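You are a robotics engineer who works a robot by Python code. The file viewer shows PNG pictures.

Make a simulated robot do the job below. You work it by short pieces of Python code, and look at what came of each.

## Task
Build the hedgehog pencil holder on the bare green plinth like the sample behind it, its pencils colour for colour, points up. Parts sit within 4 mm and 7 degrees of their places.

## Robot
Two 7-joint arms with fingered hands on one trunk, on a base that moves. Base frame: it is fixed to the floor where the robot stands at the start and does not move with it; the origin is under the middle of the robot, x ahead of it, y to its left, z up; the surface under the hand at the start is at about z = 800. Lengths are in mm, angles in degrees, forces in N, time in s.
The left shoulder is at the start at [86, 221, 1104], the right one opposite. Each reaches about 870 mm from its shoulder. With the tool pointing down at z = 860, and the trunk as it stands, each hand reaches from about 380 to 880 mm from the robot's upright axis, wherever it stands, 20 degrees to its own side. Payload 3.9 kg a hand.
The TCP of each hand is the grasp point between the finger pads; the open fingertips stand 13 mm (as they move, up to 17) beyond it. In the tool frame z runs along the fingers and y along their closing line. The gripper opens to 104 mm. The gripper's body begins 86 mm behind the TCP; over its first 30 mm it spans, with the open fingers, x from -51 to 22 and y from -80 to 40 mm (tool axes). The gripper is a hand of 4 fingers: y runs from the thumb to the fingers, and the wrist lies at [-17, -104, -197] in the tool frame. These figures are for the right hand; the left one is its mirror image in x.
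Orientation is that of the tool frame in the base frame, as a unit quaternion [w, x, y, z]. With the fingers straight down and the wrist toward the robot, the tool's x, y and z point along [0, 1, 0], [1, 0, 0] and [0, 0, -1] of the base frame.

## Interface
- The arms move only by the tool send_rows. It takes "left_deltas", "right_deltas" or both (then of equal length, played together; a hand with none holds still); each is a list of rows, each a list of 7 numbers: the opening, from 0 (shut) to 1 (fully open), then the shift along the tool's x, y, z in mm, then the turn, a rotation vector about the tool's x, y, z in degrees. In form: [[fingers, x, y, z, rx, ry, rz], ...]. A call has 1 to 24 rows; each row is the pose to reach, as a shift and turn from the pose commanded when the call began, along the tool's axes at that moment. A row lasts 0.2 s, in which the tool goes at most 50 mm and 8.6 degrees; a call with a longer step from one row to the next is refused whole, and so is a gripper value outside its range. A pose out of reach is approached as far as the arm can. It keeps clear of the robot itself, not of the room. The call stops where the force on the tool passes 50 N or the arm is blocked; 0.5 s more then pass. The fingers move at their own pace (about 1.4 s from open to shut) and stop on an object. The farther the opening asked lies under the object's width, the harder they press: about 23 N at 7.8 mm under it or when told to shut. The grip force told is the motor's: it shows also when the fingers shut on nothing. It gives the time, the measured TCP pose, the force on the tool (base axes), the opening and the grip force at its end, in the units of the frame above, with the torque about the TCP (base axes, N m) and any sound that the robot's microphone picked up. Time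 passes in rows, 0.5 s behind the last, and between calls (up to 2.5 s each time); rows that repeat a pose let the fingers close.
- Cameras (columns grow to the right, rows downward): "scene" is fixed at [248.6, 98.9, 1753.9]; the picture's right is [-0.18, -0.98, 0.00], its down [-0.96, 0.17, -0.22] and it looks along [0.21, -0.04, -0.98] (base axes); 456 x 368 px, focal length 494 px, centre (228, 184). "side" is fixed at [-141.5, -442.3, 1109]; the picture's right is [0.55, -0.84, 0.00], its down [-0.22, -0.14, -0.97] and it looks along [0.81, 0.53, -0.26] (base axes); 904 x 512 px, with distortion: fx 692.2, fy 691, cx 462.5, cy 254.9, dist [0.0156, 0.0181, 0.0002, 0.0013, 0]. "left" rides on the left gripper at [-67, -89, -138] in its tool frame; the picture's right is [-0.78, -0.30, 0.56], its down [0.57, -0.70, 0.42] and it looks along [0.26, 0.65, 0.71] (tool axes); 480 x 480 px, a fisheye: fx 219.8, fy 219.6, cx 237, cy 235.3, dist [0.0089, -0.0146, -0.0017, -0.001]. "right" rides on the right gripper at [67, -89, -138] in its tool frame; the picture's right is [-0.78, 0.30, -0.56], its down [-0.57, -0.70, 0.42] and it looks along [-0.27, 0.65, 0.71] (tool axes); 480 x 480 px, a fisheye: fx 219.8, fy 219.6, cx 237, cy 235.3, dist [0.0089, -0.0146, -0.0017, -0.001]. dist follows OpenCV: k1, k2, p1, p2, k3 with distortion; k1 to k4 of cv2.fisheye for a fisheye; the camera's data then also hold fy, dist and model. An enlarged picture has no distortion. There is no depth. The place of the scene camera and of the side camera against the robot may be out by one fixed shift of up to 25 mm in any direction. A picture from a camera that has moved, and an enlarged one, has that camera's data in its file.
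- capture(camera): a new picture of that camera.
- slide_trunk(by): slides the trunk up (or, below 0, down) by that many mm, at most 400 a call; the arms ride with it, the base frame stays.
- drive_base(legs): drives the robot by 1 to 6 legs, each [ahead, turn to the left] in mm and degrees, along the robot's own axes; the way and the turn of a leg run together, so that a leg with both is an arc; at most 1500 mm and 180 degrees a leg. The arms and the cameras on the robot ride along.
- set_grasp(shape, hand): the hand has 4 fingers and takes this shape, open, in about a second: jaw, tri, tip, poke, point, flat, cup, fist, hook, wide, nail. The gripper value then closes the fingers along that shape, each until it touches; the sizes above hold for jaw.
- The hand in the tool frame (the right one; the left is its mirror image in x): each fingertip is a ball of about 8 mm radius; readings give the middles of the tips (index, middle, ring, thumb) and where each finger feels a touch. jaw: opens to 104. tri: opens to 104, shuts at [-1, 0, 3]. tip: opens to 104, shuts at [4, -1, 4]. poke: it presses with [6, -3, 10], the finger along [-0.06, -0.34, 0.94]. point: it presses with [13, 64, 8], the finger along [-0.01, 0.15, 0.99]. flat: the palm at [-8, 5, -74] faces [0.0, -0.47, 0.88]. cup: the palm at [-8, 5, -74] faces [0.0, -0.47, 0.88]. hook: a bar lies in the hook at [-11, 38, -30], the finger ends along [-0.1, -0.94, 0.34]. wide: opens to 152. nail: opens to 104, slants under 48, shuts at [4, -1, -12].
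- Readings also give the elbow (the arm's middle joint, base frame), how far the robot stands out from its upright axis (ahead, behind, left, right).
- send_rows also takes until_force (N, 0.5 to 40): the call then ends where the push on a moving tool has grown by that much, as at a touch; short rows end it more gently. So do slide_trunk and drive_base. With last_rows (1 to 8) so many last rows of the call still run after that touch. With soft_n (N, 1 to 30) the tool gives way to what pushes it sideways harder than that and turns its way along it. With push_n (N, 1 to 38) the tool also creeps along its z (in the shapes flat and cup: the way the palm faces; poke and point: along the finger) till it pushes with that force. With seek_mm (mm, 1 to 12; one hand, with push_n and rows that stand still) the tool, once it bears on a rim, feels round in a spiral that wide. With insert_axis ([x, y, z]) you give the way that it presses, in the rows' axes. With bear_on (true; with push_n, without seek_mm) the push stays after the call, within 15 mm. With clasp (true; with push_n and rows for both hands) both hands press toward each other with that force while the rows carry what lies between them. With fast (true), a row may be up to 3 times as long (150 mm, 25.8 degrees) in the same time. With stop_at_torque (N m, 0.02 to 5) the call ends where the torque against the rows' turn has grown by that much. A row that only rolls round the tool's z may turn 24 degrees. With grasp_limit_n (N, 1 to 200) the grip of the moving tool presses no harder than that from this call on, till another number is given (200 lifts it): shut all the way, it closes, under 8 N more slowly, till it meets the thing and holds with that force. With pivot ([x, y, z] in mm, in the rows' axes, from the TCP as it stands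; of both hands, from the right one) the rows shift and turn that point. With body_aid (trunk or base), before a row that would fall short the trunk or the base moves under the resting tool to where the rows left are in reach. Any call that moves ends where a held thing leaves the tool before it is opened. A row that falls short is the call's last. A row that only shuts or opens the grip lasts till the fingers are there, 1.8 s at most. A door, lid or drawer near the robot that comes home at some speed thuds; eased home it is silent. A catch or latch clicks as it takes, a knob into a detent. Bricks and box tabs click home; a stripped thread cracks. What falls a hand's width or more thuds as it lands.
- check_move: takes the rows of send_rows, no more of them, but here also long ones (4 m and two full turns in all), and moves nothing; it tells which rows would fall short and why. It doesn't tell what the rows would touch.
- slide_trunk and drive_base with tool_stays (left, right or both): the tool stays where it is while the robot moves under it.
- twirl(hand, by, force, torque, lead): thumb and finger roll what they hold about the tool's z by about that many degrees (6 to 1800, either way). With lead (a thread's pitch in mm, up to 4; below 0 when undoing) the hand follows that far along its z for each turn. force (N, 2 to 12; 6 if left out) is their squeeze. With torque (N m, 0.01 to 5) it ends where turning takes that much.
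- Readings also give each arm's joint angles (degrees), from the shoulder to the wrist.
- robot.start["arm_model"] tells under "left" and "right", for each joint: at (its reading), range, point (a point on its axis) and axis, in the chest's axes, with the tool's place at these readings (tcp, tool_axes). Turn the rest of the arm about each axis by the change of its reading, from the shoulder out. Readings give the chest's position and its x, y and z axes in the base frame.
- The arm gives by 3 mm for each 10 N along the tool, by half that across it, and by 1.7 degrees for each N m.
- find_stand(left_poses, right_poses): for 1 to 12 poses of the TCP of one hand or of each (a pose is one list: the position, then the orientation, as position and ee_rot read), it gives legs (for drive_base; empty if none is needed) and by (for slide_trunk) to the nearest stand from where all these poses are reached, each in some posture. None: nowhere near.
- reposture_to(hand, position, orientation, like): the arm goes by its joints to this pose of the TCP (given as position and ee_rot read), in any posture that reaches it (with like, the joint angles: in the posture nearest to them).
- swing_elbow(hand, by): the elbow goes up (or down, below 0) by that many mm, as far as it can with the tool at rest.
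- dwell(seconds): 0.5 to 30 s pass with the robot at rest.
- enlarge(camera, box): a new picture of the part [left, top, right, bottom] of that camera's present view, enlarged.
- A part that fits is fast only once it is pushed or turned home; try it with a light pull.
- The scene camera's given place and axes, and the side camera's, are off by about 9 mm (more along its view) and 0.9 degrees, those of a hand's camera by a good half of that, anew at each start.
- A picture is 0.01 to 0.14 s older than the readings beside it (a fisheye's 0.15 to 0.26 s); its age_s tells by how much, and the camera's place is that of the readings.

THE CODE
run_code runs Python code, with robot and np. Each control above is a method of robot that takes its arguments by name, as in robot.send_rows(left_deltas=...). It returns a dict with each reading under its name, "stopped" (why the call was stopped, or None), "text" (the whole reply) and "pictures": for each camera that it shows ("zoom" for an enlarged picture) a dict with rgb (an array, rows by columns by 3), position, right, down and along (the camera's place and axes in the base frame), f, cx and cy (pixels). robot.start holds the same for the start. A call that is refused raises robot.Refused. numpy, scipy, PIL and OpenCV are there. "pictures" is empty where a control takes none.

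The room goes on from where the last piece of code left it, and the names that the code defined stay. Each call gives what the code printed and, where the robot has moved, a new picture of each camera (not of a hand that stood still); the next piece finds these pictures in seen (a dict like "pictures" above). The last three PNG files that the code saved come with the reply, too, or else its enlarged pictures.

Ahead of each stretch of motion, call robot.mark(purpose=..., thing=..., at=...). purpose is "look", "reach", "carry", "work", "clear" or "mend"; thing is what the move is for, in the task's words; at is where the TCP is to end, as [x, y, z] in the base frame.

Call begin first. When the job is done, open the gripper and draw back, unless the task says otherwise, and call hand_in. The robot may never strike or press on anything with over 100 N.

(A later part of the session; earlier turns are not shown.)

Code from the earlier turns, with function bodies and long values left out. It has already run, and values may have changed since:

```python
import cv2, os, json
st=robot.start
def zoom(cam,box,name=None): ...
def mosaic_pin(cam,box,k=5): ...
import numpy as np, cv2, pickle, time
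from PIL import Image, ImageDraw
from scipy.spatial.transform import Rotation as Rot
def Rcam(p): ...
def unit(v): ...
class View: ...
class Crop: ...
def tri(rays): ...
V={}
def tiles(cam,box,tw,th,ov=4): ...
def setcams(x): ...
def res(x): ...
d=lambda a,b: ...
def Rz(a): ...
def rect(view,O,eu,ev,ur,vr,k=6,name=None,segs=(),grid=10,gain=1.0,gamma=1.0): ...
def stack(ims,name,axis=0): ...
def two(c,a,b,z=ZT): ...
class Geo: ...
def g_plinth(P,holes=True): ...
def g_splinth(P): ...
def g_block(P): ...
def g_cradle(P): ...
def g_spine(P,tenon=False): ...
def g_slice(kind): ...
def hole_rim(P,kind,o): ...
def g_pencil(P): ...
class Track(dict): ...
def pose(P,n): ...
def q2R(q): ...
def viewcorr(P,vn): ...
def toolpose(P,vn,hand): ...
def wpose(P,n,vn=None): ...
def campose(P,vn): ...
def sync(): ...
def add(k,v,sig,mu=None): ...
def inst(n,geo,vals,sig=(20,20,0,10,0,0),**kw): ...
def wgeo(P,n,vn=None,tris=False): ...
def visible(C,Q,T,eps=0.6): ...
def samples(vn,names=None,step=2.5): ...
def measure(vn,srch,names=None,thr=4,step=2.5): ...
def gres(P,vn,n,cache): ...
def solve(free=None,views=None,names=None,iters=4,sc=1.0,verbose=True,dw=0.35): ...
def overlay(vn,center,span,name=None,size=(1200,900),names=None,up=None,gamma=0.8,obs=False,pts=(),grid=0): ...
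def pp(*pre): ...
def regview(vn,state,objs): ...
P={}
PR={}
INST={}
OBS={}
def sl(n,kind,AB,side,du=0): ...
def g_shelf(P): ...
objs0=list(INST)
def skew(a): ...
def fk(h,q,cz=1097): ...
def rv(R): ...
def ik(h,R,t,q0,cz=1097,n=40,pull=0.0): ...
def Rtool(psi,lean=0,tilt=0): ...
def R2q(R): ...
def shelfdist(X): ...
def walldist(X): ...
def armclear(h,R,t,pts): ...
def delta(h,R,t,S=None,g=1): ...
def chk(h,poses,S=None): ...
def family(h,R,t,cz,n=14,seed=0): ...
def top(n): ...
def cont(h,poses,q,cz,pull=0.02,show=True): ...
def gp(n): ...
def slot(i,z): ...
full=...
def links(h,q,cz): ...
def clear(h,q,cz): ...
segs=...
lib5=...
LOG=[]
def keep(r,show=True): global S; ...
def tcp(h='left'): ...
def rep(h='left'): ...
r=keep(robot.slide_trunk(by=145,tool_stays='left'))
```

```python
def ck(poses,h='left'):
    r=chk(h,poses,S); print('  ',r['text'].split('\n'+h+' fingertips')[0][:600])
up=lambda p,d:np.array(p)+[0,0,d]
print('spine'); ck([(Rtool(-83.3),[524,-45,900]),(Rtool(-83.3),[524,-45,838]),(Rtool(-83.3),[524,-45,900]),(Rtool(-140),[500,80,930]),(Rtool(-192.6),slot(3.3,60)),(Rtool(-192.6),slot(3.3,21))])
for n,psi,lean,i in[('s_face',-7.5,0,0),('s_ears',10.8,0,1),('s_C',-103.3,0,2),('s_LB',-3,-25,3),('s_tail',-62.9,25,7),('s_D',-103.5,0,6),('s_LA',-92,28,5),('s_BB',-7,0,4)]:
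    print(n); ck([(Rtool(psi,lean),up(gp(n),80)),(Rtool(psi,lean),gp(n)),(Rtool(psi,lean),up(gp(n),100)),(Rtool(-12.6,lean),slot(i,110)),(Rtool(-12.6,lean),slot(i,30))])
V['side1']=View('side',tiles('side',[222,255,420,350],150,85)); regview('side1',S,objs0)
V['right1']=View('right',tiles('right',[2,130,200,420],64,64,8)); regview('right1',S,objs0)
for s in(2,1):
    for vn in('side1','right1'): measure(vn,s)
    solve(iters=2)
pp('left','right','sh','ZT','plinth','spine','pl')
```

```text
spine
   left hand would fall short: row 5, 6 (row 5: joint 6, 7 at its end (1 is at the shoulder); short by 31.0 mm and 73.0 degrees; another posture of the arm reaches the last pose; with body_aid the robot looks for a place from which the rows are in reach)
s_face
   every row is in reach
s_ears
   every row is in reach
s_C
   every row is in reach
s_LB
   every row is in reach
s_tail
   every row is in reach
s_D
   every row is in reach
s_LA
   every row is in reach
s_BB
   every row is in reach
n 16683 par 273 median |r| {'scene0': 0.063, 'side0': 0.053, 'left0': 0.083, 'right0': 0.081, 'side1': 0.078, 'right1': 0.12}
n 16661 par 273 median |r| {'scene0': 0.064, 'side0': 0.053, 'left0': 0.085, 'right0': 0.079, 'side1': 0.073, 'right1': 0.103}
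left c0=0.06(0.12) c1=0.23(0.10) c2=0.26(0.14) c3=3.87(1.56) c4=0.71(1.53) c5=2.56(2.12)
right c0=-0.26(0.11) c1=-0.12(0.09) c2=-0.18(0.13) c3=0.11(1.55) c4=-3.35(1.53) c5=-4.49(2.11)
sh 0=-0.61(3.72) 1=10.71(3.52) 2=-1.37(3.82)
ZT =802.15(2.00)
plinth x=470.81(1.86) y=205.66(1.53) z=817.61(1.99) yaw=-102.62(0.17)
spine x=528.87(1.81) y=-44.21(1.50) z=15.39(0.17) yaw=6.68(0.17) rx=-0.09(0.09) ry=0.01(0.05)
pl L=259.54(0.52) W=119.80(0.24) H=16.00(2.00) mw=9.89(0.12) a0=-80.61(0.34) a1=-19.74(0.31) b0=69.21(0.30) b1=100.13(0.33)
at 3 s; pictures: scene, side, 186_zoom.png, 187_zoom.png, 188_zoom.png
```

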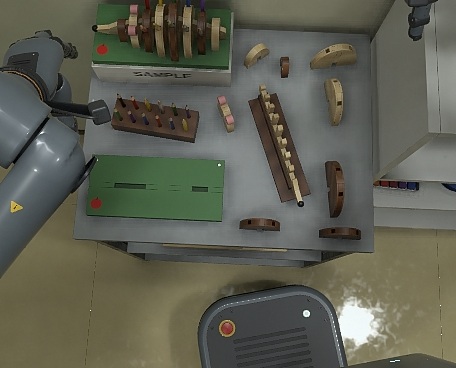

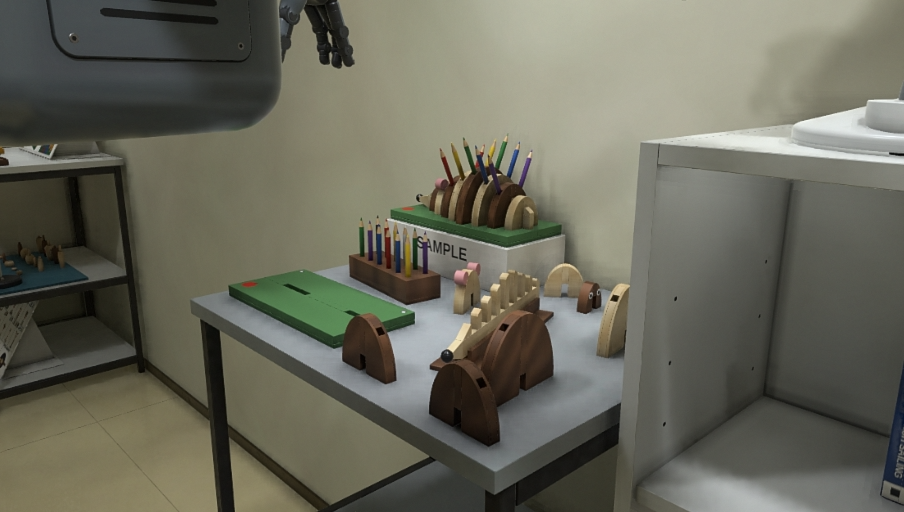

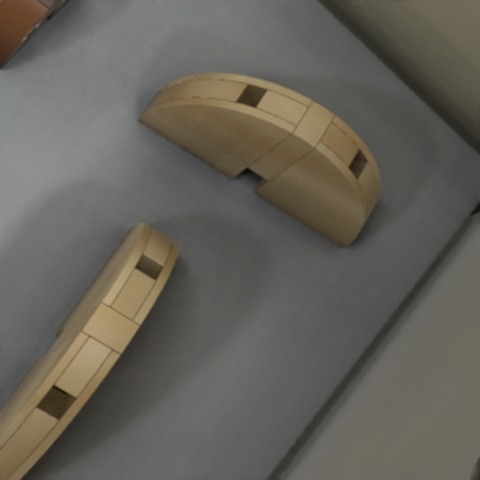

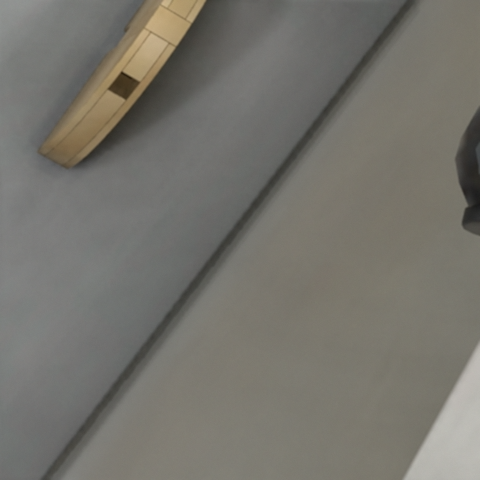

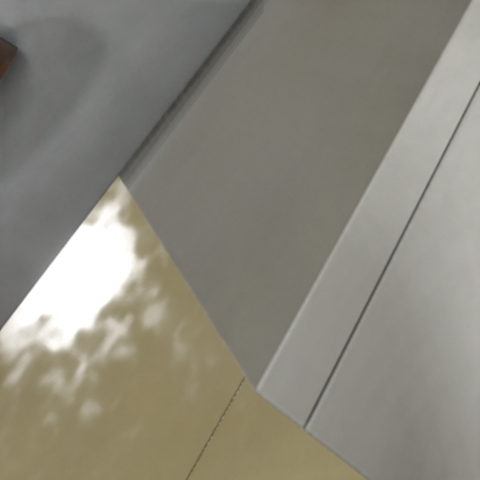

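```python
def ckz(poses,h='left'):
    R0,t0=tcp(h); rows=[[1.]+[float(x) for x in R0.T@(np.array(t)-t0)]+[0.,0.,float(-psi)] for psi,t in poses]
    r=robot.check_move(**{h+'_deltas':rows}); print('  ',r['text'][:700])
ckz([(-83.3,[524,-45,900]),(-83.3,[524,-45,838]),(-83.3,[524,-45,900]),(-140,[500,80,930]),(-170,slot(3.3,80)),(-192.6,slot(3.3,60)),(-192.6,slot(3.3,21))])
Rs,ts=wpose(P,'spine'); print(ts, Rs)
```

```text
every row is in reach
left fingertips at the last pose, as now bent (base frame): [[413.0, 220.0, 836.0], [407.0, 197.0, 835.0], [402.0, 174.0, 839.0], [527.0, 182.0, 838.0]]
[528.87 -44.21 817.54] [[ 0.99 -0.12 -0.  ]
 [ 0.12  0.99  0.  ]
 [-0.   -0.    1.  ]]
at 3 s; pictures: scene, side
```

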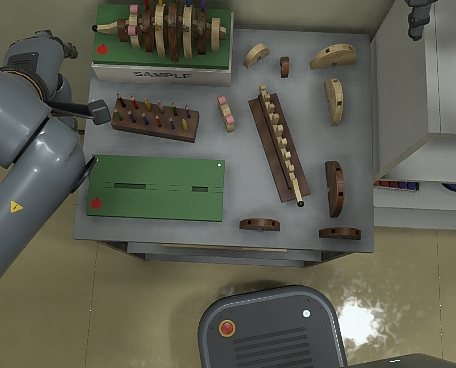

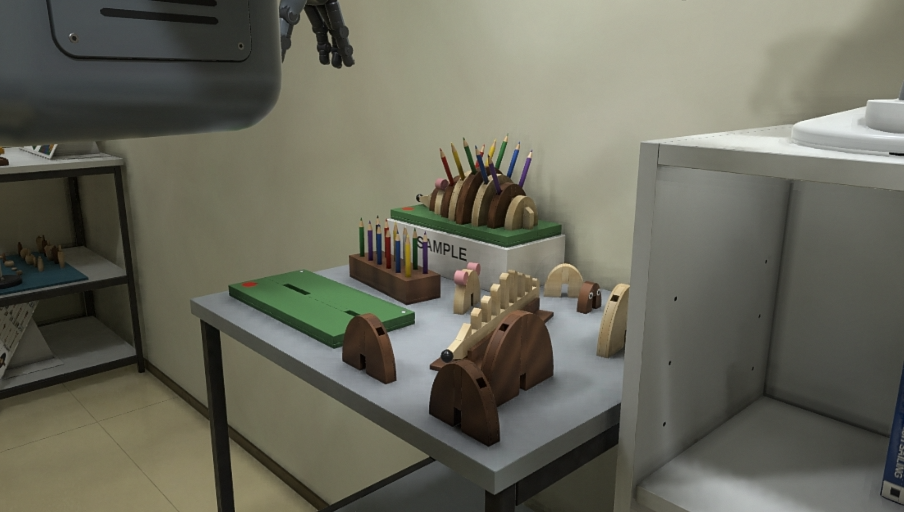

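```python
lib6=r'''
from scipy.interpolate import BSpline
def sstep(x): x=np.clip(x,0,1); return x*x*(3-2*x)
def plan(ctrl,R1,g0,g1,rs=(0,1),gs=(0,1),vmax=42,wmax=8.0,start=None,wvec=None,nmin=2):
    """B-spline through the control points from the present pose; turn over the share rs of the way"""
    R0,t0=start or tcp(); C=np.array([t0]+[np.array(c,float) for c in ctrl]); n=len(C); k=min(3,n-1)
    kn=np.r_[[0]*k,np.linspace(0,1,n-k+1),[1]*k]; X=BSpline(kn,C,k)(np.linspace(0,1,400))
    a=np.r_[0,np.cumsum(np.linalg.norm(np.diff(X,axis=0),axis=1))]; s=a/a[-1] if a[-1]>1e-6 else np.linspace(0,1,400)
    w=rv(R0.T@R1) if wvec is None else np.radians(wvec)
    x=np.clip((s-rs[0])/(rs[1]-rs[0]),0,1); fr=0.5*x+0.5*sstep(x)
    cost=np.r_[0,np.cumsum(np.maximum(np.diff(a)/vmax,np.diff(fr)*np.degrees(np.linalg.norm(w))/wmax))]+np.linspace(0,1e-6,400)
    T=cost[-1]; N=max(nmin,int(np.ceil(T+1.6))); v=np.minimum(1,np.minimum((np.arange(N)+1)/2.2,(N-np.arange(N))/2.8))
    while v.sum()<T: N+=1; v=np.minimum(1,np.minimum((np.arange(N)+1)/2.2,(N-np.arange(N))/2.8))
    c=np.cumsum(v)/v.sum()*T; out=[]
    for ci in c:
        p=np.array([np.interp(ci,cost,X[:,j]) for j in range(3)]); f=np.interp(ci,cost,fr); si=np.interp(ci,cost,s)
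        out.append((R0@Rot.from_rotvec(w*f).as_matrix(),p,g0+(g1-g0)*np.clip((si-gs[0])/(gs[1]-gs[0]),0,1)))
    return out
def torows(path,h='left'):
    R0,t0=tcp(h); return [[float(np.clip(g,0,1))]+[round(float(x),3) for x in R0.T@(t-t0)]+[round(float(x),3) for x in np.degrees(rv(R0.T@R))] for R,t,g in path]
def go(path,h='left',check=True,show=True,**kw):
    global G
    rows=torows(path,h); assert len(rows)<=24,len(rows)
    if check:
        c=robot.check_move(**{h+'_deltas':rows})
        if not c['text'].startswith('every row'): print('NOT SENT',c['text']); return None
    r=robot.send_rows(**{h+'_deltas':rows},**kw); G=rows[-1][0]; keep(r,show)
    if show: print('   rows',len(rows),'miss',np.round(tcp(h)[1]-path[-1][1],2),np.round(np.degrees(rv(tcp(h)[0]@path[-1][0].T)),2))
    return r
def fishpx(v_R,v_C,X):
    d=(np.atleast_2d(X)-v_C)@v_R; r=np.linalg.norm(d[:,:2],axis=1); th=np.arctan2(r,d[:,2]); k=[0.0089,-0.0146,-0.0017,-0.001]
    td=th*(1+k[0]*th**2+k[1]*th**4+k[2]*th**6+k[3]*th**8); return d[:,:2]/r[:,None]*td[:,None]*219.7+[237,235.3],td
NV=[0]
def snap(cam,pts,objs=None,ts=None,pad=6):
    """enlarged tiles of that camera which cover the given world points"""
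    pts=np.array(pts,float).reshape(-1,3); NV[0]+=1; vn='%s_%d'%(cam,NV[0])
    if cam in('scene','side'):
        v=V[cam+'0']; d=(pts-v.C)@v.R; f,c,tw,th,W,H=(493.8,[228,184],76,61,456,368) if cam=='scene' else (692,[462.5,254.9],150,85,904,512)
        px=d[:,:2]/d[:,2:]*f+c; ov=4; base=None
    else:
        base=robot.capture(camera=cam); p=base['pictures'][cam]; px,td=fishpx(Rcam(p),p['position'],pts); px=px[td<1.07]; tw=th=ts or 72; W=H=480; ov=12
    px=px[(px[:,0]>0)&(px[:,0]<W)&(px[:,1]>0)&(px[:,1]<H)]; T=[]
    lo=np.maximum(px.min(0)-pad,0); hi=np.minimum(px.max(0)+pad,[W,H]); ax=[]
    for l,h_,t_,M in zip(lo,hi,(tw,th),(W,H)):
        n=max(1,int(np.ceil((h_-l-ov)/(t_-ov)))); ax.append(np.clip(np.linspace(l,h_-t_,n) if n>1 else [(l+h_-t_)/2],0,M-t_).astype(int))
    for x in ax[0]:
        for y in ax[1]:
            if ((px[:,0]>=x)&(px[:,0]<=x+tw)&(px[:,1]>=y)&(px[:,1]<=y+th)).any():
                try: T.append(robot.enlarge(camera=cam,box=[int(x),int(y),int(x)+tw,int(y)+th])['pictures']['zoom'])
                except robot.Refused as e: print('refused',e)
    V[vn]=View(cam,T); regview(vn,S,CUR if objs is None else objs); V[vn].base=base['pictures'][cam]['rgb'] if base else None
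    return vn
def opts(*names):
    out=[]
    for n in names:
        g=INST[n]['geo'](P); par=INST[n].get('parent')
        if par=='left': R0,t0=tcp(); R,t=pose(P,n); R,t=R0@R,R0@t+t0
        else: R,t=wpose(P,n)
        E=np.array(g.E,float)@R.T+t
        for s in np.linspace(0,1,7): out.append(E[:,0]*s+E[:,1]*(1-s))
    return np.concatenate(out)
def tipsw(h='left'):
    R,t=tcp(h); return np.array(S[h+'_fingertips'])@R.T+t
def circ(vn,c,r,n=24,col=(255,0,255)):
    a=unit(c-V[vn].C); u=unit(np.cross(a,[0.01,0.02,1])); w=np.cross(a,u); q=[c+r*(np.cos(k)*u+np.sin(k)*w) for k in np.linspace(0,2*np.pi,n+1)]
    return [(q[i],q[i+1],col) for i in range(n)]
'''
open('lib6.py','w').write(lib6); exec(lib6)
CUR=list(objs0)
gs=ts+Rs@[-5,0,20]; print(gs)
path=plan([[533,60,1040],[524,-45,970],[gs[0],gs[1],892]],Rtool(-83.32),1,0.32,rs=(0,0.88),gs=(0.2,0.9))
for R,t,g in path: print(t,round(np.degrees(np.arctan2(R[1,1],R[0,1])),1),round(g,2))
robot.mark(purpose='reach',thing='spine of the hedgehog',at=[float(x) for x in gs])
r=go(path)
```

```text
[523.9  -44.76 837.54]
[ 540.89  254.84 1113.55] -2.4 1.0
[ 539.44  221.07 1100.21] -8.9 1.0
[ 538.01  189.66 1087.18] -16.6 0.98
[ 536.7   162.33 1075.23] -24.3 0.91
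[ 535.43  137.13 1063.59] -32.0 0.85
[ 534.17  113.07 1051.79] -39.8 0.78
[ 532.87   89.51 1039.4 ] -47.5 0.72
[ 531.51   65.92 1025.93] -55.2 0.65
[ 530.05   41.76 1010.6 ] -62.9 0.59
[528.42  16.33 991.96] -70.6 0.51
[526.52 -11.23 966.53] -78.2 0.42
[524.78 -34.53 933.68] -83.3 0.33
[524.02 -43.6  906.38] -83.3 0.32
[523.9  -44.76 892.  ] -83.3 0.32
t 5.9 stop None pos [524.  -45.4 891.2] psi -83.58 z-axis [0.0, -0.002, -1.0] F [0.4, 0.3, 0.2] T [-0.01, -0.01, 0.0] open 32.6 grip 0.0
   tips [[-9.3, 23.2, 3.7], [11.1, 23.5, 3.8], [32.4, 25.9, -0.1], [-0.5, -25.0, 2.4]] q [45.0, 32.1, -54.0, 99.0, 69.1, -62.1, -23.1] elbow [299.6, 328.2, 1078.3] chest [0.3, -0.2, 1239.4] {}
   rows 14 miss [ 0.1  -0.64 -0.8 ] [-0.11 -0.01 -0.26]
at 6 s; pictures: scene, left, side
```

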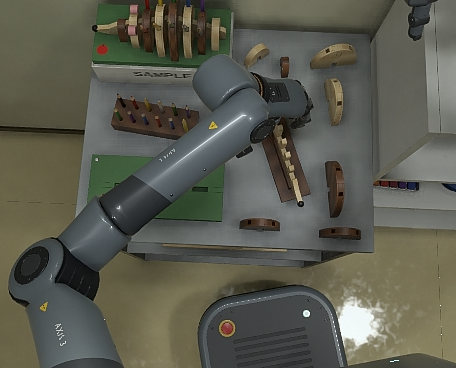

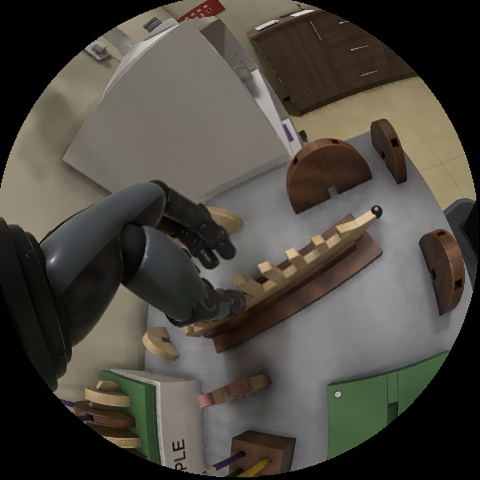

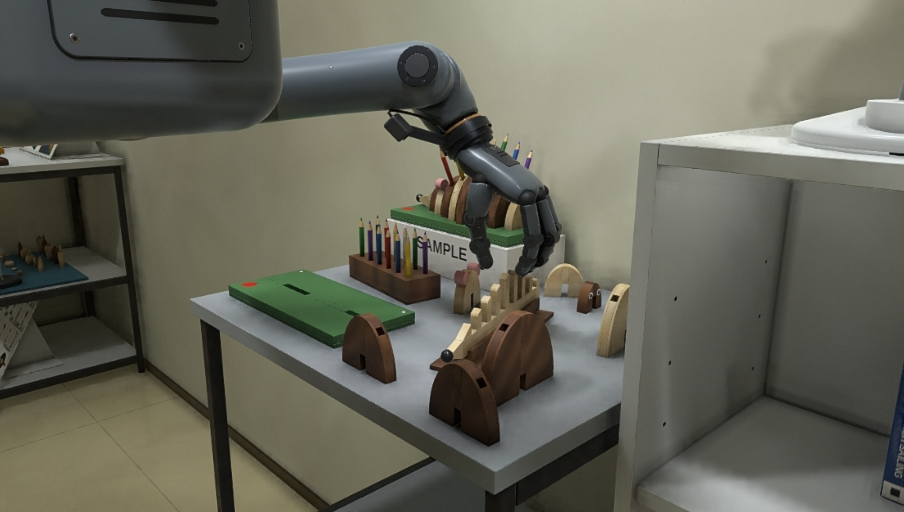

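```python
lib7=r'''
def handcaps(state,h='left',R=None,t=None):
    m=1 if h=='right' else -1
    if R is None: R,t=q2R(state[h+'_ee_rot']),np.array(state[h+'_position'])
    tips=np.array(state[h+'_fingertips']); caps=[]
    for i in range(3):
        base=np.array([[14,-10,-33][i]*m,32,-72.]); tp_=tips[i]; d=tp_-base; L=np.linalg.norm(d)
        o=np.array([0,d[2],-d[1]]); o=o/np.linalg.norm(o); mid=(base+tp_)/2+o*np.sqrt(max(46**2-(L/2)**2,0))*0.85
        caps+=[(tp_,mid,12),(mid,base,14)]
    th=tips[3]; tm=np.array([2*m,min(th[1]*0.55-26,-34),-48.]); tb=np.array([2*m,-45,-100.])
    caps+=[(th,tm,13),(tm,tb,21),(np.array([6*m,25,-80.]),np.array([0,-60,-150.]),26),(np.array([-28*m,25,-80.]),np.array([-20*m,-60,-150.]),26)]
    return [(R@a+t,R@b+t,r) for a,b,r in caps]
def mkmask(vn):
    v=V[vn]; st_=v.state; caps=handcaps(st_)
    if v.cam!='left':
        for k,(a,b,r) in links('left',st_['left_joint angles'],st_['chest position'][2]).items(): caps.append((a,b,r+4))
    Cs=np.concatenate([a+(b-a)*np.linspace(0,1,14)[:,None] for a,b,r in caps]); rr=np.repeat([c[2] for c in caps],14)
    def mask(X,n):
        D=X-v.C; L=np.linalg.norm(D,axis=1); D=D/L[:,None]; W=Cs-v.C; al=D@W.T; d2=(W*W).sum(1)[None]-al**2
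        return ~((d2<rr[None]**2)&(al>0)&(al<L[:,None]+2)).any(1)
    v.mask=mask; return caps
def small(): Image.fromarray(np.zeros((8,8,3),np.uint8)).save('none.png')
'''
open('lib7.py','w').write(lib7); exec(lib7)
INST['cradle']['nofit']=True
for vn in OBS: OBS[vn].pop('cradle',None)
v1=snap('left',opts('spine','s_BB','s_C','s_D','s_ears','s_tail','plinth','block')); mkmask(v1)
v2=snap('side',np.r_[tipsw(),tipsw()+[0,0,50],opts('spine')]); caps=mkmask(v2)
for s in(3,1.5,0.9):
    measure(v1,s); solve(iters=2,free=(lambda k:k.startswith(v1)or k.startswith('left.')) if s==3 else None,views=[v1] if s==3 else None)
pp('left','right','sh','ZT','plinth','spine','pl',v1,'left0')
overlay(v1,[480,-50,820],330,'a',(1300,1000),up=[1,0,0],obs=True)
segs=sum([circ(v2,c,8) for c in tipsw()],[])+[(a,b,(255,255,0)) for a,b,r in caps]
V[v2].crop(tcp()[1]+[0,0,10],130,(1000,900)).show('b',segs,gamma=0.6,grid=0)
```

```text
n 1034 par 12 median |r| {'left_1': 1.186}
n 16871 par 273 median |r| {'scene0': 0.067, 'side0': 0.054, 'left0': 0.082, 'right0': 0.083, 'side1': 0.074, 'right1': 0.107, 'left_1': 0.588}
n 16735 par 273 median |r| {'scene0': 0.067, 'side0': 0.055, 'left0': 0.083, 'right0': 0.083, 'side1': 0.075, 'right1': 0.108, 'left_1': 0.349}
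left c0=-0.08(0.11) c1=0.36(0.09) c2=0.32(0.13) c3=3.33(1.00) c4=0.59(0.88) c5=2.38(1.29)
right c0=-0.24(0.11) c1=-0.13(0.09) c2=-0.20(0.12) c3=0.10(1.08) c4=-2.89(1.04) c5=-4.64(1.35)
sh 0=-1.21(3.34) 1=10.31(3.11) 2=-1.44(3.77)
ZT =801.42(1.81)
plinth x=470.16(0.46) y=205.87(0.47) z=816.91(1.81) yaw=-102.59(0.16)
spine x=528.46(0.62) y=-44.31(0.62) z=15.43(0.17) yaw=6.72(0.16) rx=-0.09(0.09) ry=0.03(0.05)
pl L=259.91(0.37) W=119.94(0.18) H=16.00(2.00) mw=9.89(0.10) a0=-80.77(0.32) a1=-19.81(0.31) b0=69.28(0.28) b1=100.26(0.30)
left_1 e0=0.14(0.06) e1=0.03(0.06) e2=-0.05(0.06) e3=0.00(0.30) e4=0.00(0.30) e5=0.15(0.27)
left0 e0=0.02(0.06) e1=-0.13(0.06) e2=0.03(0.06) e3=-0.01(0.30) e4=-0.04(0.30) e5=-0.20(0.27)
at 6 s; pictures: a.png, b.png
```

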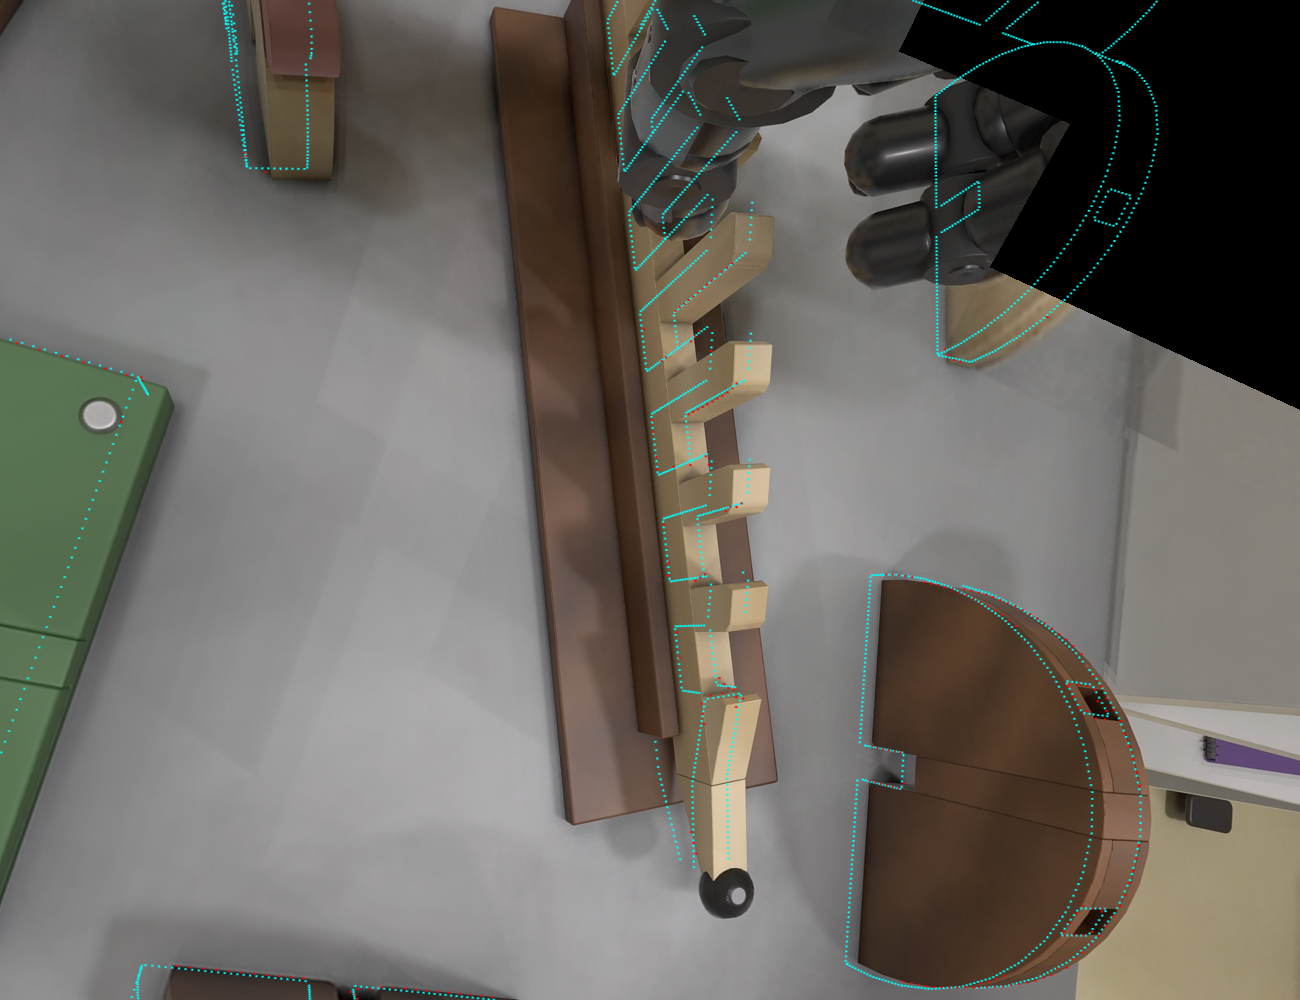

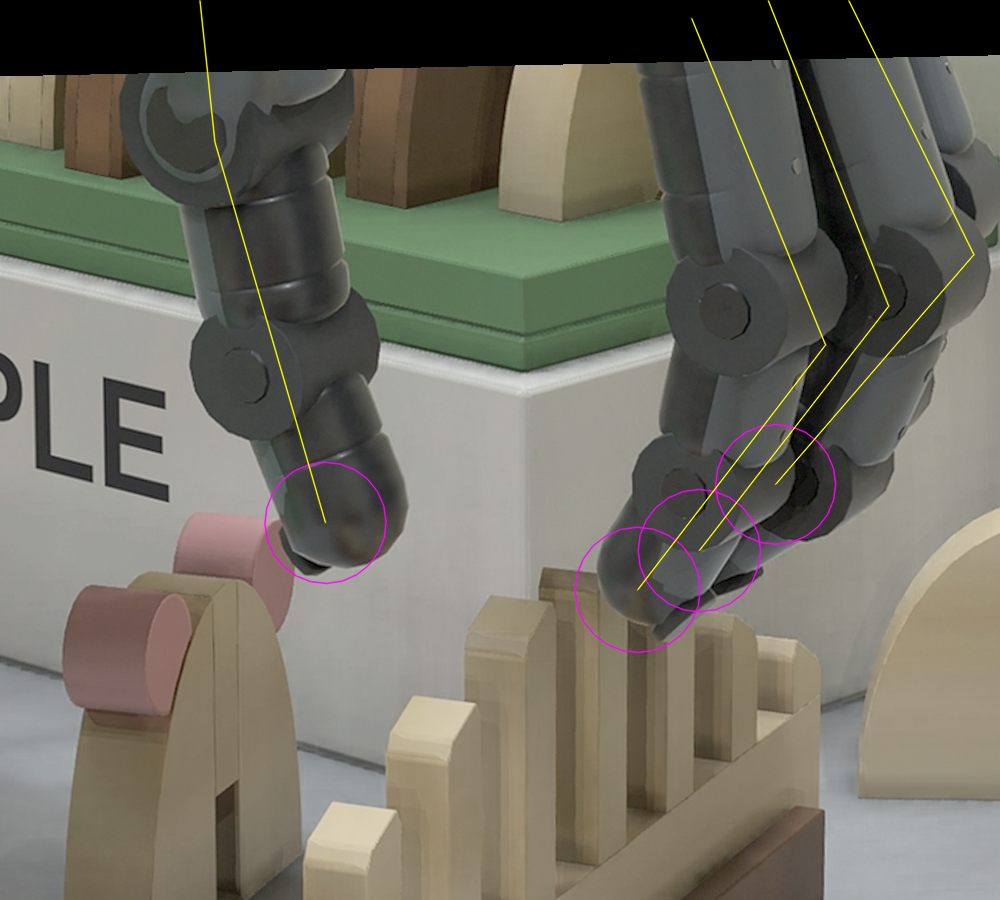

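```python
def loosen(vn,a=1.0,b=6):
    for i in range(6): PR[vn+'.e%d'%i]=(0,a if i<3 else b)
def tighten(vn): loosen(vn,0.08,0.3)
def coarse(vn,seq=(8,6,4,2.5,1.5),names=None,free=None):
    loosen(vn)
    for s in seq:
        measure(vn,s,names); solve(free=free or (lambda k:k.startswith(vn+'.')),views=[vn],names=names,iters=2,sc=s*1.5,verbose=False)
    tighten(vn)
OBS.pop(v1); solve(iters=2)
coarse(v1); measure(v1,1.0); pp(v1)
for s in(1.2,0.8):
    solve(iters=3); measure(v1,s)
solve(iters=2)
pp('left','right','sh','ZT','plinth','spine','pl',v1,'left0')
overlay(v1,[480,-50,820],330,'a',(1300,1000),up=[1,0,0])
segs=sum([circ(v2,c,8) for c in tipsw()],[])
V[v2].crop(tcp()[1]+[0,0,10],130,(1000,900)).show('b',segs,gamma=0.6,grid=0)
segs=sum([circ(v1,c,8) for c in tipsw()],[])
V[v1].crop(tcp()[1],90,(900,700),up=[1,0,0]).show('c',segs,gamma=0.6,grid=0)
```

```text
n 16109 par 267 median |r| {'scene0': 0.063, 'side0': 0.053, 'left0': 0.083, 'right0': 0.083, 'side1': 0.072, 'right1': 0.109}
left_1 e0=0.02(0.02) e1=0.12(0.02) e2=-0.11(0.01) e3=2.19(0.03) e4=6.48(0.02) e5=2.52(0.03)
n 17799 par 273 median |r| {'scene0': 0.064, 'side0': 0.054, 'left0': 0.084, 'right0': 0.083, 'side1': 0.07, 'right1': 0.105, 'left_1': 0.052}
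n 17818 par 273 median |r| {'scene0': 0.064, 'side0': 0.054, 'left0': 0.084, 'right0': 0.083, 'side1': 0.07, 'right1': 0.105, 'left_1': 0.053}
n 17810 par 273 median |r| {'scene0': 0.064, 'side0': 0.054, 'left0': 0.084, 'right0': 0.083, 'side1': 0.07, 'right1': 0.105, 'left_1': 0.051}
left c0=-0.00(0.11) c1=0.26(0.09) c2=0.18(0.12) c3=4.73(1.00) c4=2.10(0.87) c5=-2.12(1.28)
right c0=-0.19(0.11) c1=-0.18(0.09) c2=-0.27(0.12) c3=2.28(1.08) c4=0.15(1.04) c5=-6.92(1.35)
sh 0=-5.16(3.34) 1=6.91(3.11) 2=-0.26(3.77)
ZT =800.99(1.81)
plinth x=466.54(0.45) y=204.50(0.46) z=816.54(1.80) yaw=-102.49(0.16)
spine x=525.49(0.62) y=-46.77(0.61) z=15.52(0.15) yaw=6.82(0.16) rx=-0.07(0.08) ry=0.02(0.05)
pl L=260.99(0.37) W=120.48(0.18) H=16.00(2.00) mw=9.93(0.10) a0=-81.01(0.32) a1=-19.78(0.31) b0=69.73(0.22) b1=100.81(0.24)
left_1 e0=0.01(0.06) e1=0.07(0.06) e2=-0.05(0.06) e3=0.01(0.30) e4=0.10(0.30) e5=0.55(0.26)
left0 e0=0.08(0.06) e1=-0.02(0.06) e2=0.04(0.06) e3=0.04(0.30) e4=-0.07(0.30) e5=-0.61(0.26)
at 6 s; pictures: a.png, b.png, c.png
```

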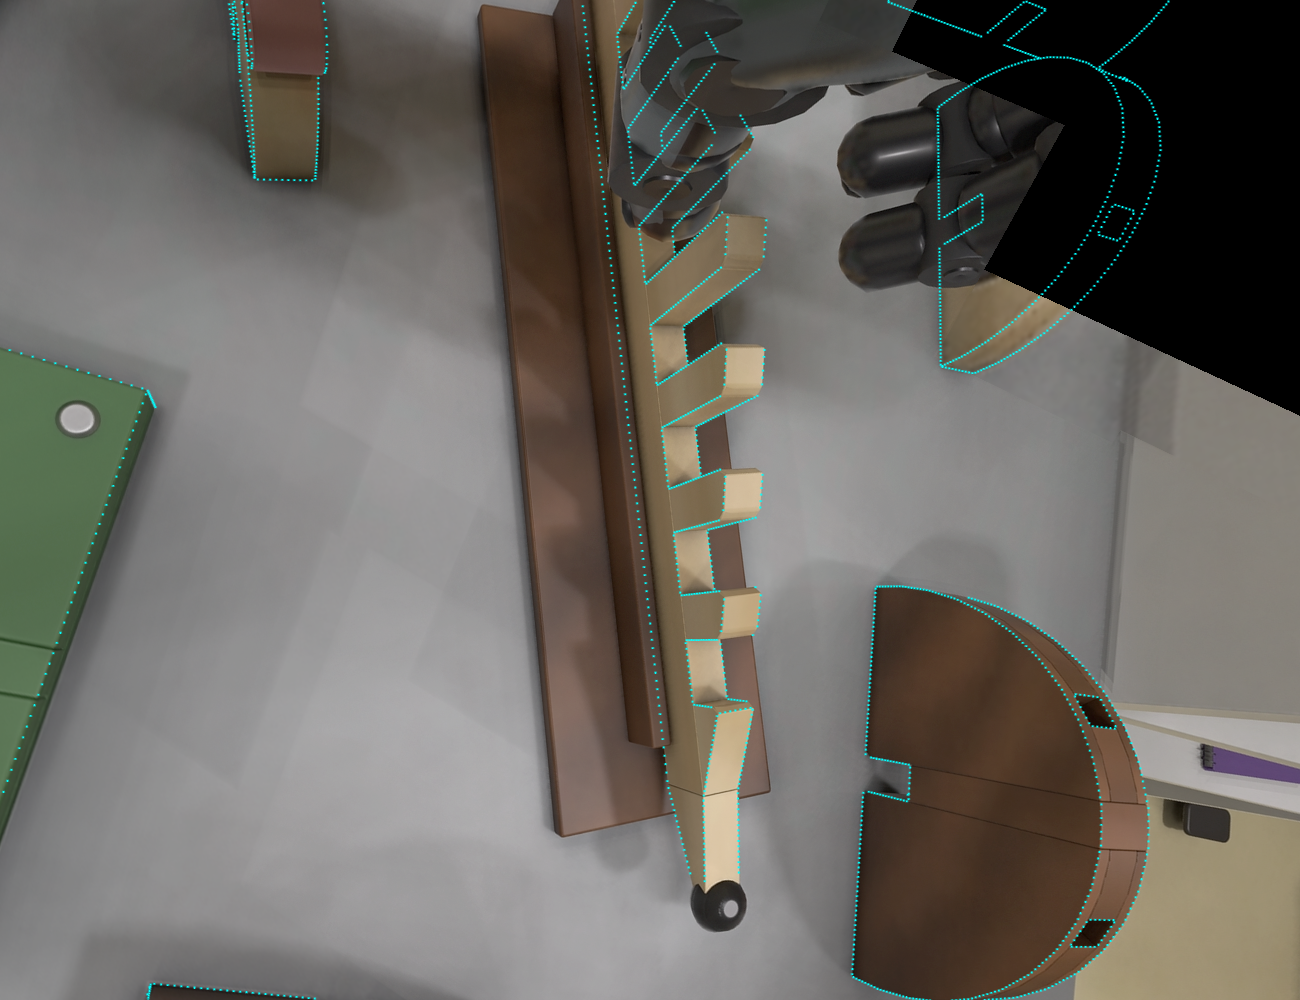

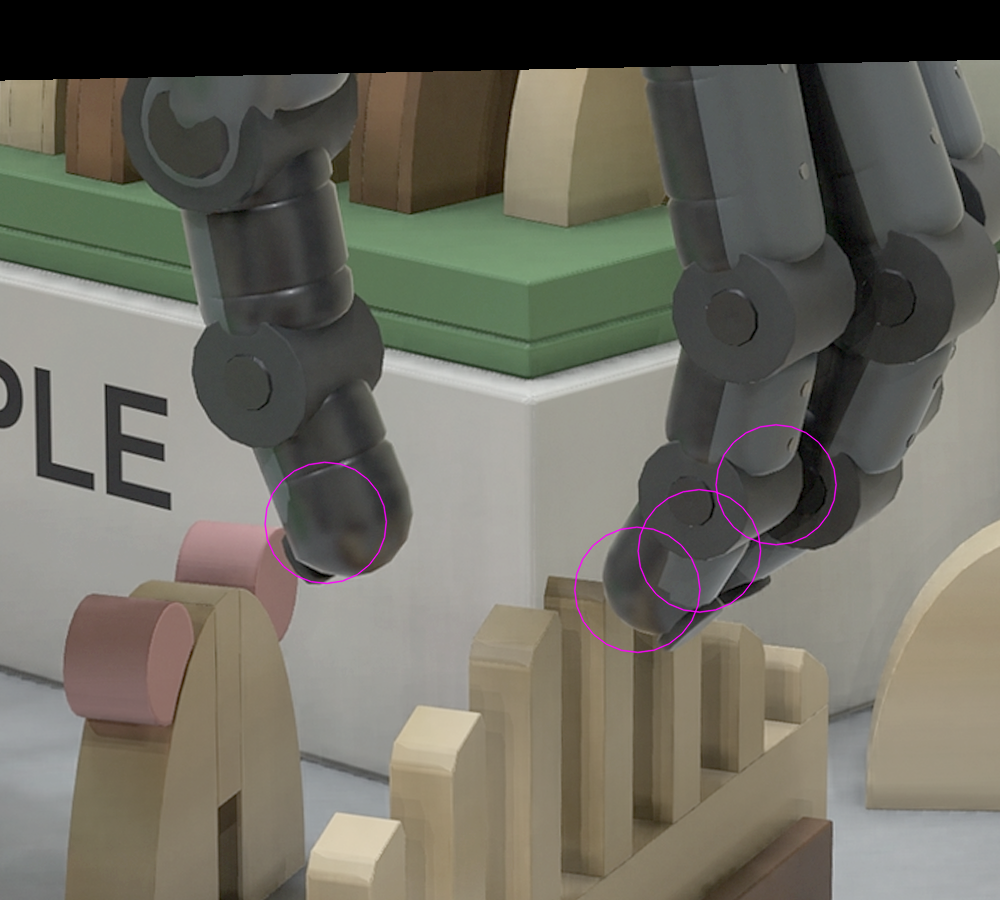

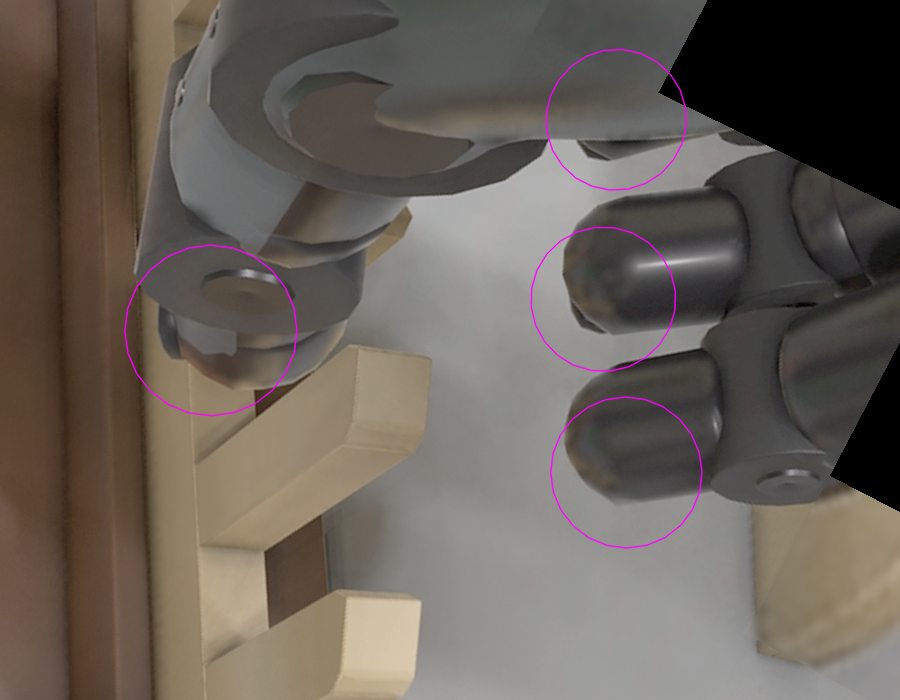

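```python
def tipsv(vn,h):
    R,t=toolpose(P,vn,h); return np.array(V[vn].state[h+'_fingertips'])@R.T+t
def tipcrop(vn,h,span=170,size=(640,520),c=None,up=None):
    T=tipsv(vn,h); cr=V[vn].crop(T.mean(0) if c is None else c,span,size,up); cr.show('tmp',sum([circ(vn,x,8) for x in T],[]),gamma=0.6,grid=0); return np.array(Image.open('tmp.png'))
v3=snap('scene',np.r_[tipsw(),tipsw()+[0,0,40]]); v4=snap('right',np.r_[tipsw(),tipsw('right'),opts('spine')],ts=64)
ims=[tipcrop('side0','right'),tipcrop('right0','right',up=[1,0,0]),tipcrop('scene0','right')]
ims2=[tipcrop(v4,'left',110,up=[1,0,0]),tipcrop(v4,'right',up=[1,0,0]),tipcrop(v3,'left',130)]
stack([np.concatenate(ims,1),np.concatenate(ims2,1)],'a'); os.remove('tmp.png')
R,t,pts,ax=fk('left',S['left_joint angles'],S['chest position'][2]); print(t,tcp()[1])
```

```text
[523.35 -46.81 890.55] [524.  -45.4 891.2]
at 6 s; pictures: a.png
```

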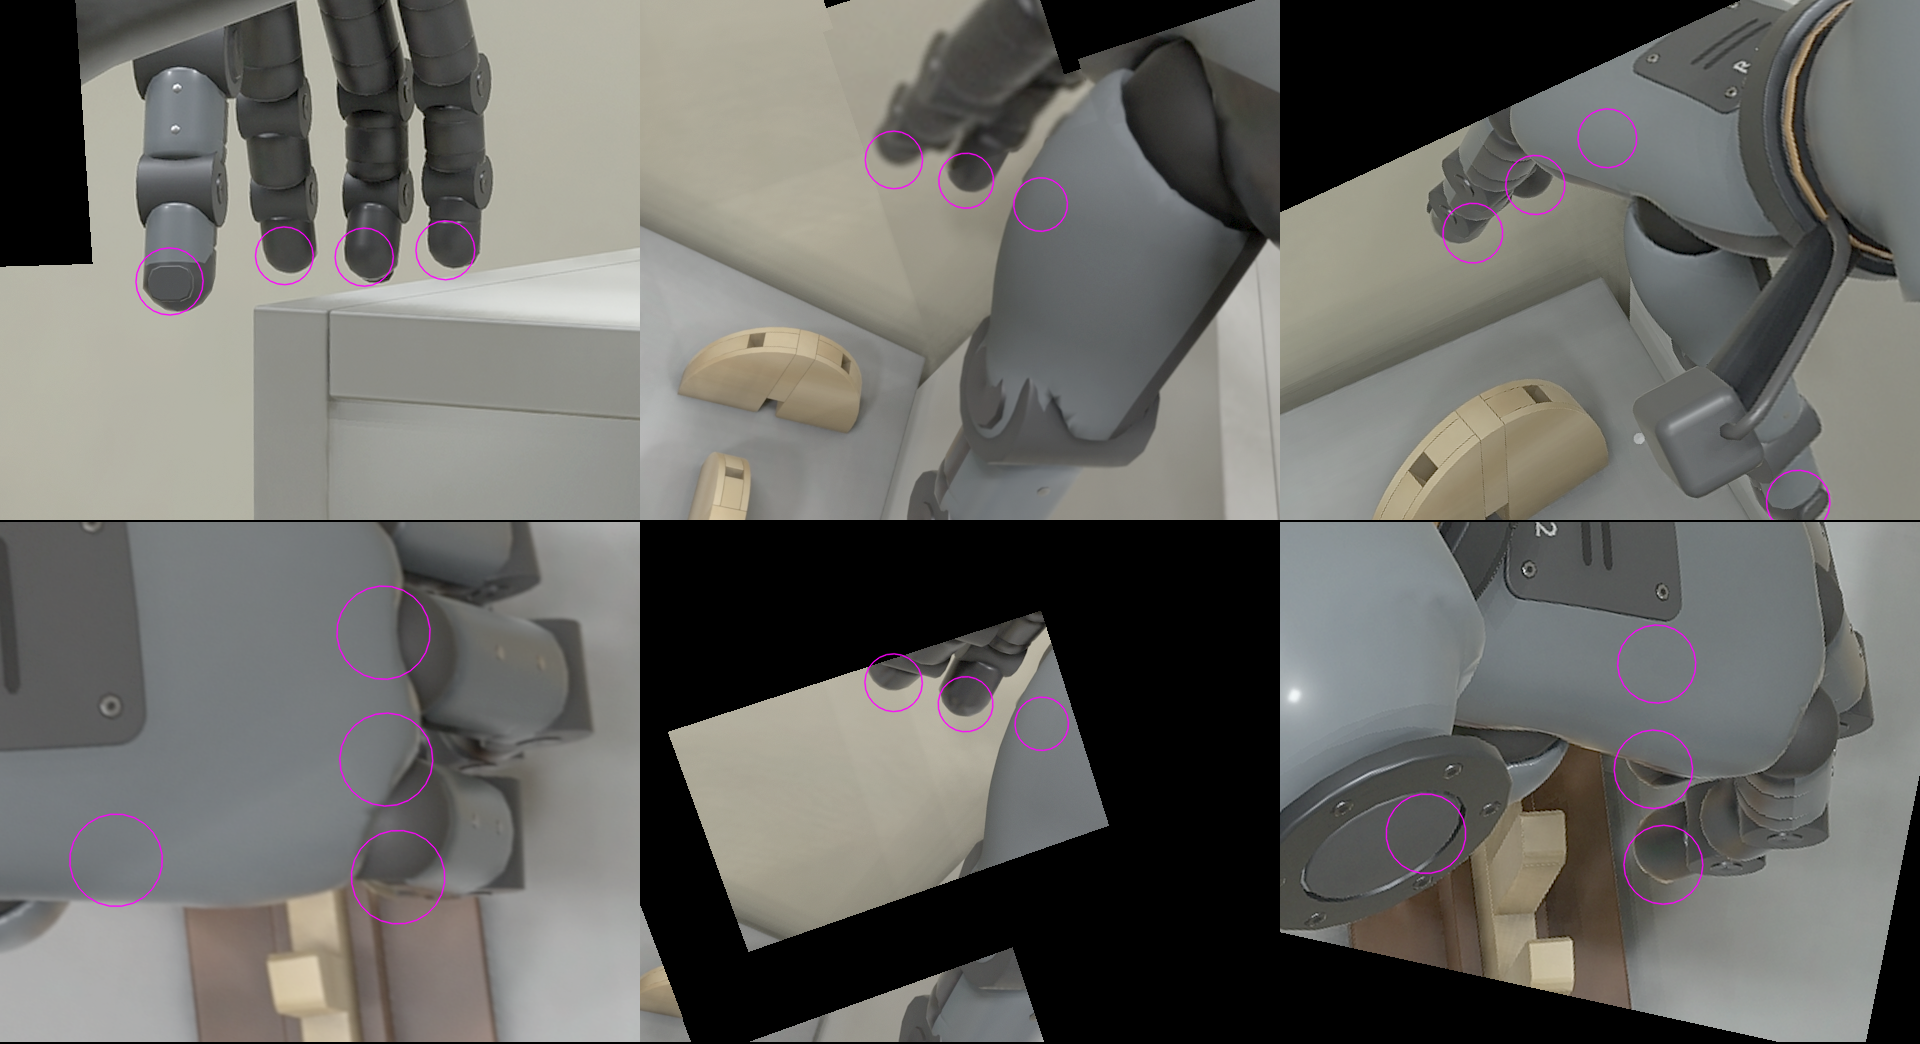

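```python
cb=V[v2].crop(tcp()[1]+[0,0,10],130,(1000,900)); cc=V[v1].crop(tcp()[1],90,(900,700),up=[1,0,0]); cs=V[v3].crop(tipsv(v3,'left').mean(0),130,(640,520))
T=tipsw()
for nm,i,obs in[('index',0,[(cb,(654,582)),(cc,(632,436)),(cs,(388,326))]),('thumb',3,[(cb,(358,522)),(cc,(268,312))])]:
    X,e=tri([(c.v.C,c.ray(uv)) for c,uv in obs]); print(nm,X-T[i],np.round(e,2))
T=tipsv('side0','right'); c1=V['side0'].crop(T.mean(0),170,(640,520)); c2=V['right0'].crop(T.mean(0),170,(640,520),[1,0,0]); c3=V['scene0'].crop(T.mean(0),170,(640,520))
for nm,i,obs in[('index',0,[(c1,(289,248)),(c3,(181,219))]),('middle',1,[(c1,(368,254)),(c3,(248,174)),(c2,(329,171))])]:
    X,e=tri([(c.v.C,c.ray(uv)) for c,uv in obs]); print('right',nm,X-T[i],np.round(e,2))
PR['pl.L']=(260,0.02); PR['pl.W']=(120,0.05)
for vn in V:
    if V[vn].cam in('left','right'): loosen(vn,0.15,1.0)
solve(iters=3); pp('left','right','sh','ZT','plinth','spine','pl',v1,'left0','right0','right1')
print(V[v1].C0,V[v1].C, tcp()[0].T@(V[v1].C0-tcp()[1]), V['left0'].tool['left'][0].T@(V['left0'].C0-V['left0'].tool['left'][1]))
```

```text
index [ 3.69 -0.76  0.32] [0.3  0.47 0.37]
thumb [ 2.2  -4.6   0.77] [0.94 0.94]
right index [4.55 0.15 1.65] [0.11 0.11]
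right middle [ 3.37 -0.45  0.67] [0.31 0.1  0.27]
n 17810 par 273 median |r| {'scene0': 0.063, 'side0': 0.054, 'left0': 0.082, 'right0': 0.083, 'side1': 0.07, 'right1': 0.104, 'left_1': 0.051}
left c0=0.01(0.13) c1=0.27(0.12) c2=0.17(0.15) c3=4.20(1.22) c4=2.02(1.15) c5=-1.71(1.58)
right c0=-0.19(0.13) c1=-0.16(0.12) c2=-0.23(0.15) c3=1.26(1.29) c4=-0.35(1.31) c5=-6.17(1.69)
sh 0=-3.69(3.42) 1=7.91(3.24) 2=-0.67(3.80)
ZT =802.12(1.81)
plinth x=467.22(1.01) y=204.22(0.93) z=817.61(1.81) yaw=-102.51(0.17)
spine x=525.83(1.03) y=-46.12(0.98) z=15.44(0.15) yaw=6.80(0.17) rx=-0.07(0.08) ry=0.02(0.05)
pl L=260.00(0.02) W=120.00(0.04) H=16.00(2.00) mw=9.89(0.10) a0=-80.67(0.31) a1=-19.69(0.31) b0=69.47(0.20) b1=100.43(0.19)
left_1 e0=0.01(0.10) e1=0.06(0.10) e2=-0.08(0.10) e3=0.18(0.92) e4=0.88(0.93) e5=0.79(0.70)
left0 e0=0.08(0.10) e1=-0.03(0.10) e2=0.02(0.10) e3=0.23(0.92) e4=-0.75(0.93) e5=-1.37(0.70)
right0 e0=-0.04(0.10) e1=0.08(0.10) e2=0.07(0.10) e3=-0.25(0.70) e4=0.53(0.69) e5=0.09(0.70)
right1 e0=0.03(0.10) e1=0.00(0.10) e2=-0.03(0.10) e3=0.11(0.70) e4=-0.58(0.69) e5=0.38(0.70)
[ 447.6   34.4 1029.4] [ 445.08   38.81 1028.31] [ -67.01  -87.57 -138.37] [ -68.5  -87.1 -140.8]
at 6 s; pictures: none, as the robot has not moved
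```

```python
for vn,v in V.items():
    if v.cam in('left','right'):
        R,t=v.tool[v.cam]; print(vn,R.T@(v.C0-t),np.degrees(rv(R.T@v.R0)).round(3))
p=robot.capture(camera='left')['pictures']['left']; print(p['position'],V[v1].tiles[0]['position'],V[v1].tiles[-1]['position'],seen['left']['position'])
print(st['pictures']['left']['position'],V['left0'].tiles[0]['position'])
```

```text
left0 [ -68.5  -87.1 -140.8] [ -35.92  -47.11 -139.74]
right0 [  66.27  -88.1  -136.63] [-36.35  47.04 139.84]
right1 [  67.67  -88.2  -135.82] [-36.37  46.93 139.73]
left_1 [ -67.01  -87.57 -138.37] [ -36.04  -46.88 -139.89]
right_4 [  67.67  -88.3  -135.82] [-36.38  46.96 139.73]
[ 447.6   34.4 1029.4] [ 447.6   34.4 1029.4] [ 447.6   34.4 1029.4] [ 447.6   34.4 1029.4]
[ 454.6  203.3 1260.7] [ 454.6  203.3 1260.7]
at 6 s; pictures: none, as the robot has not moved
```

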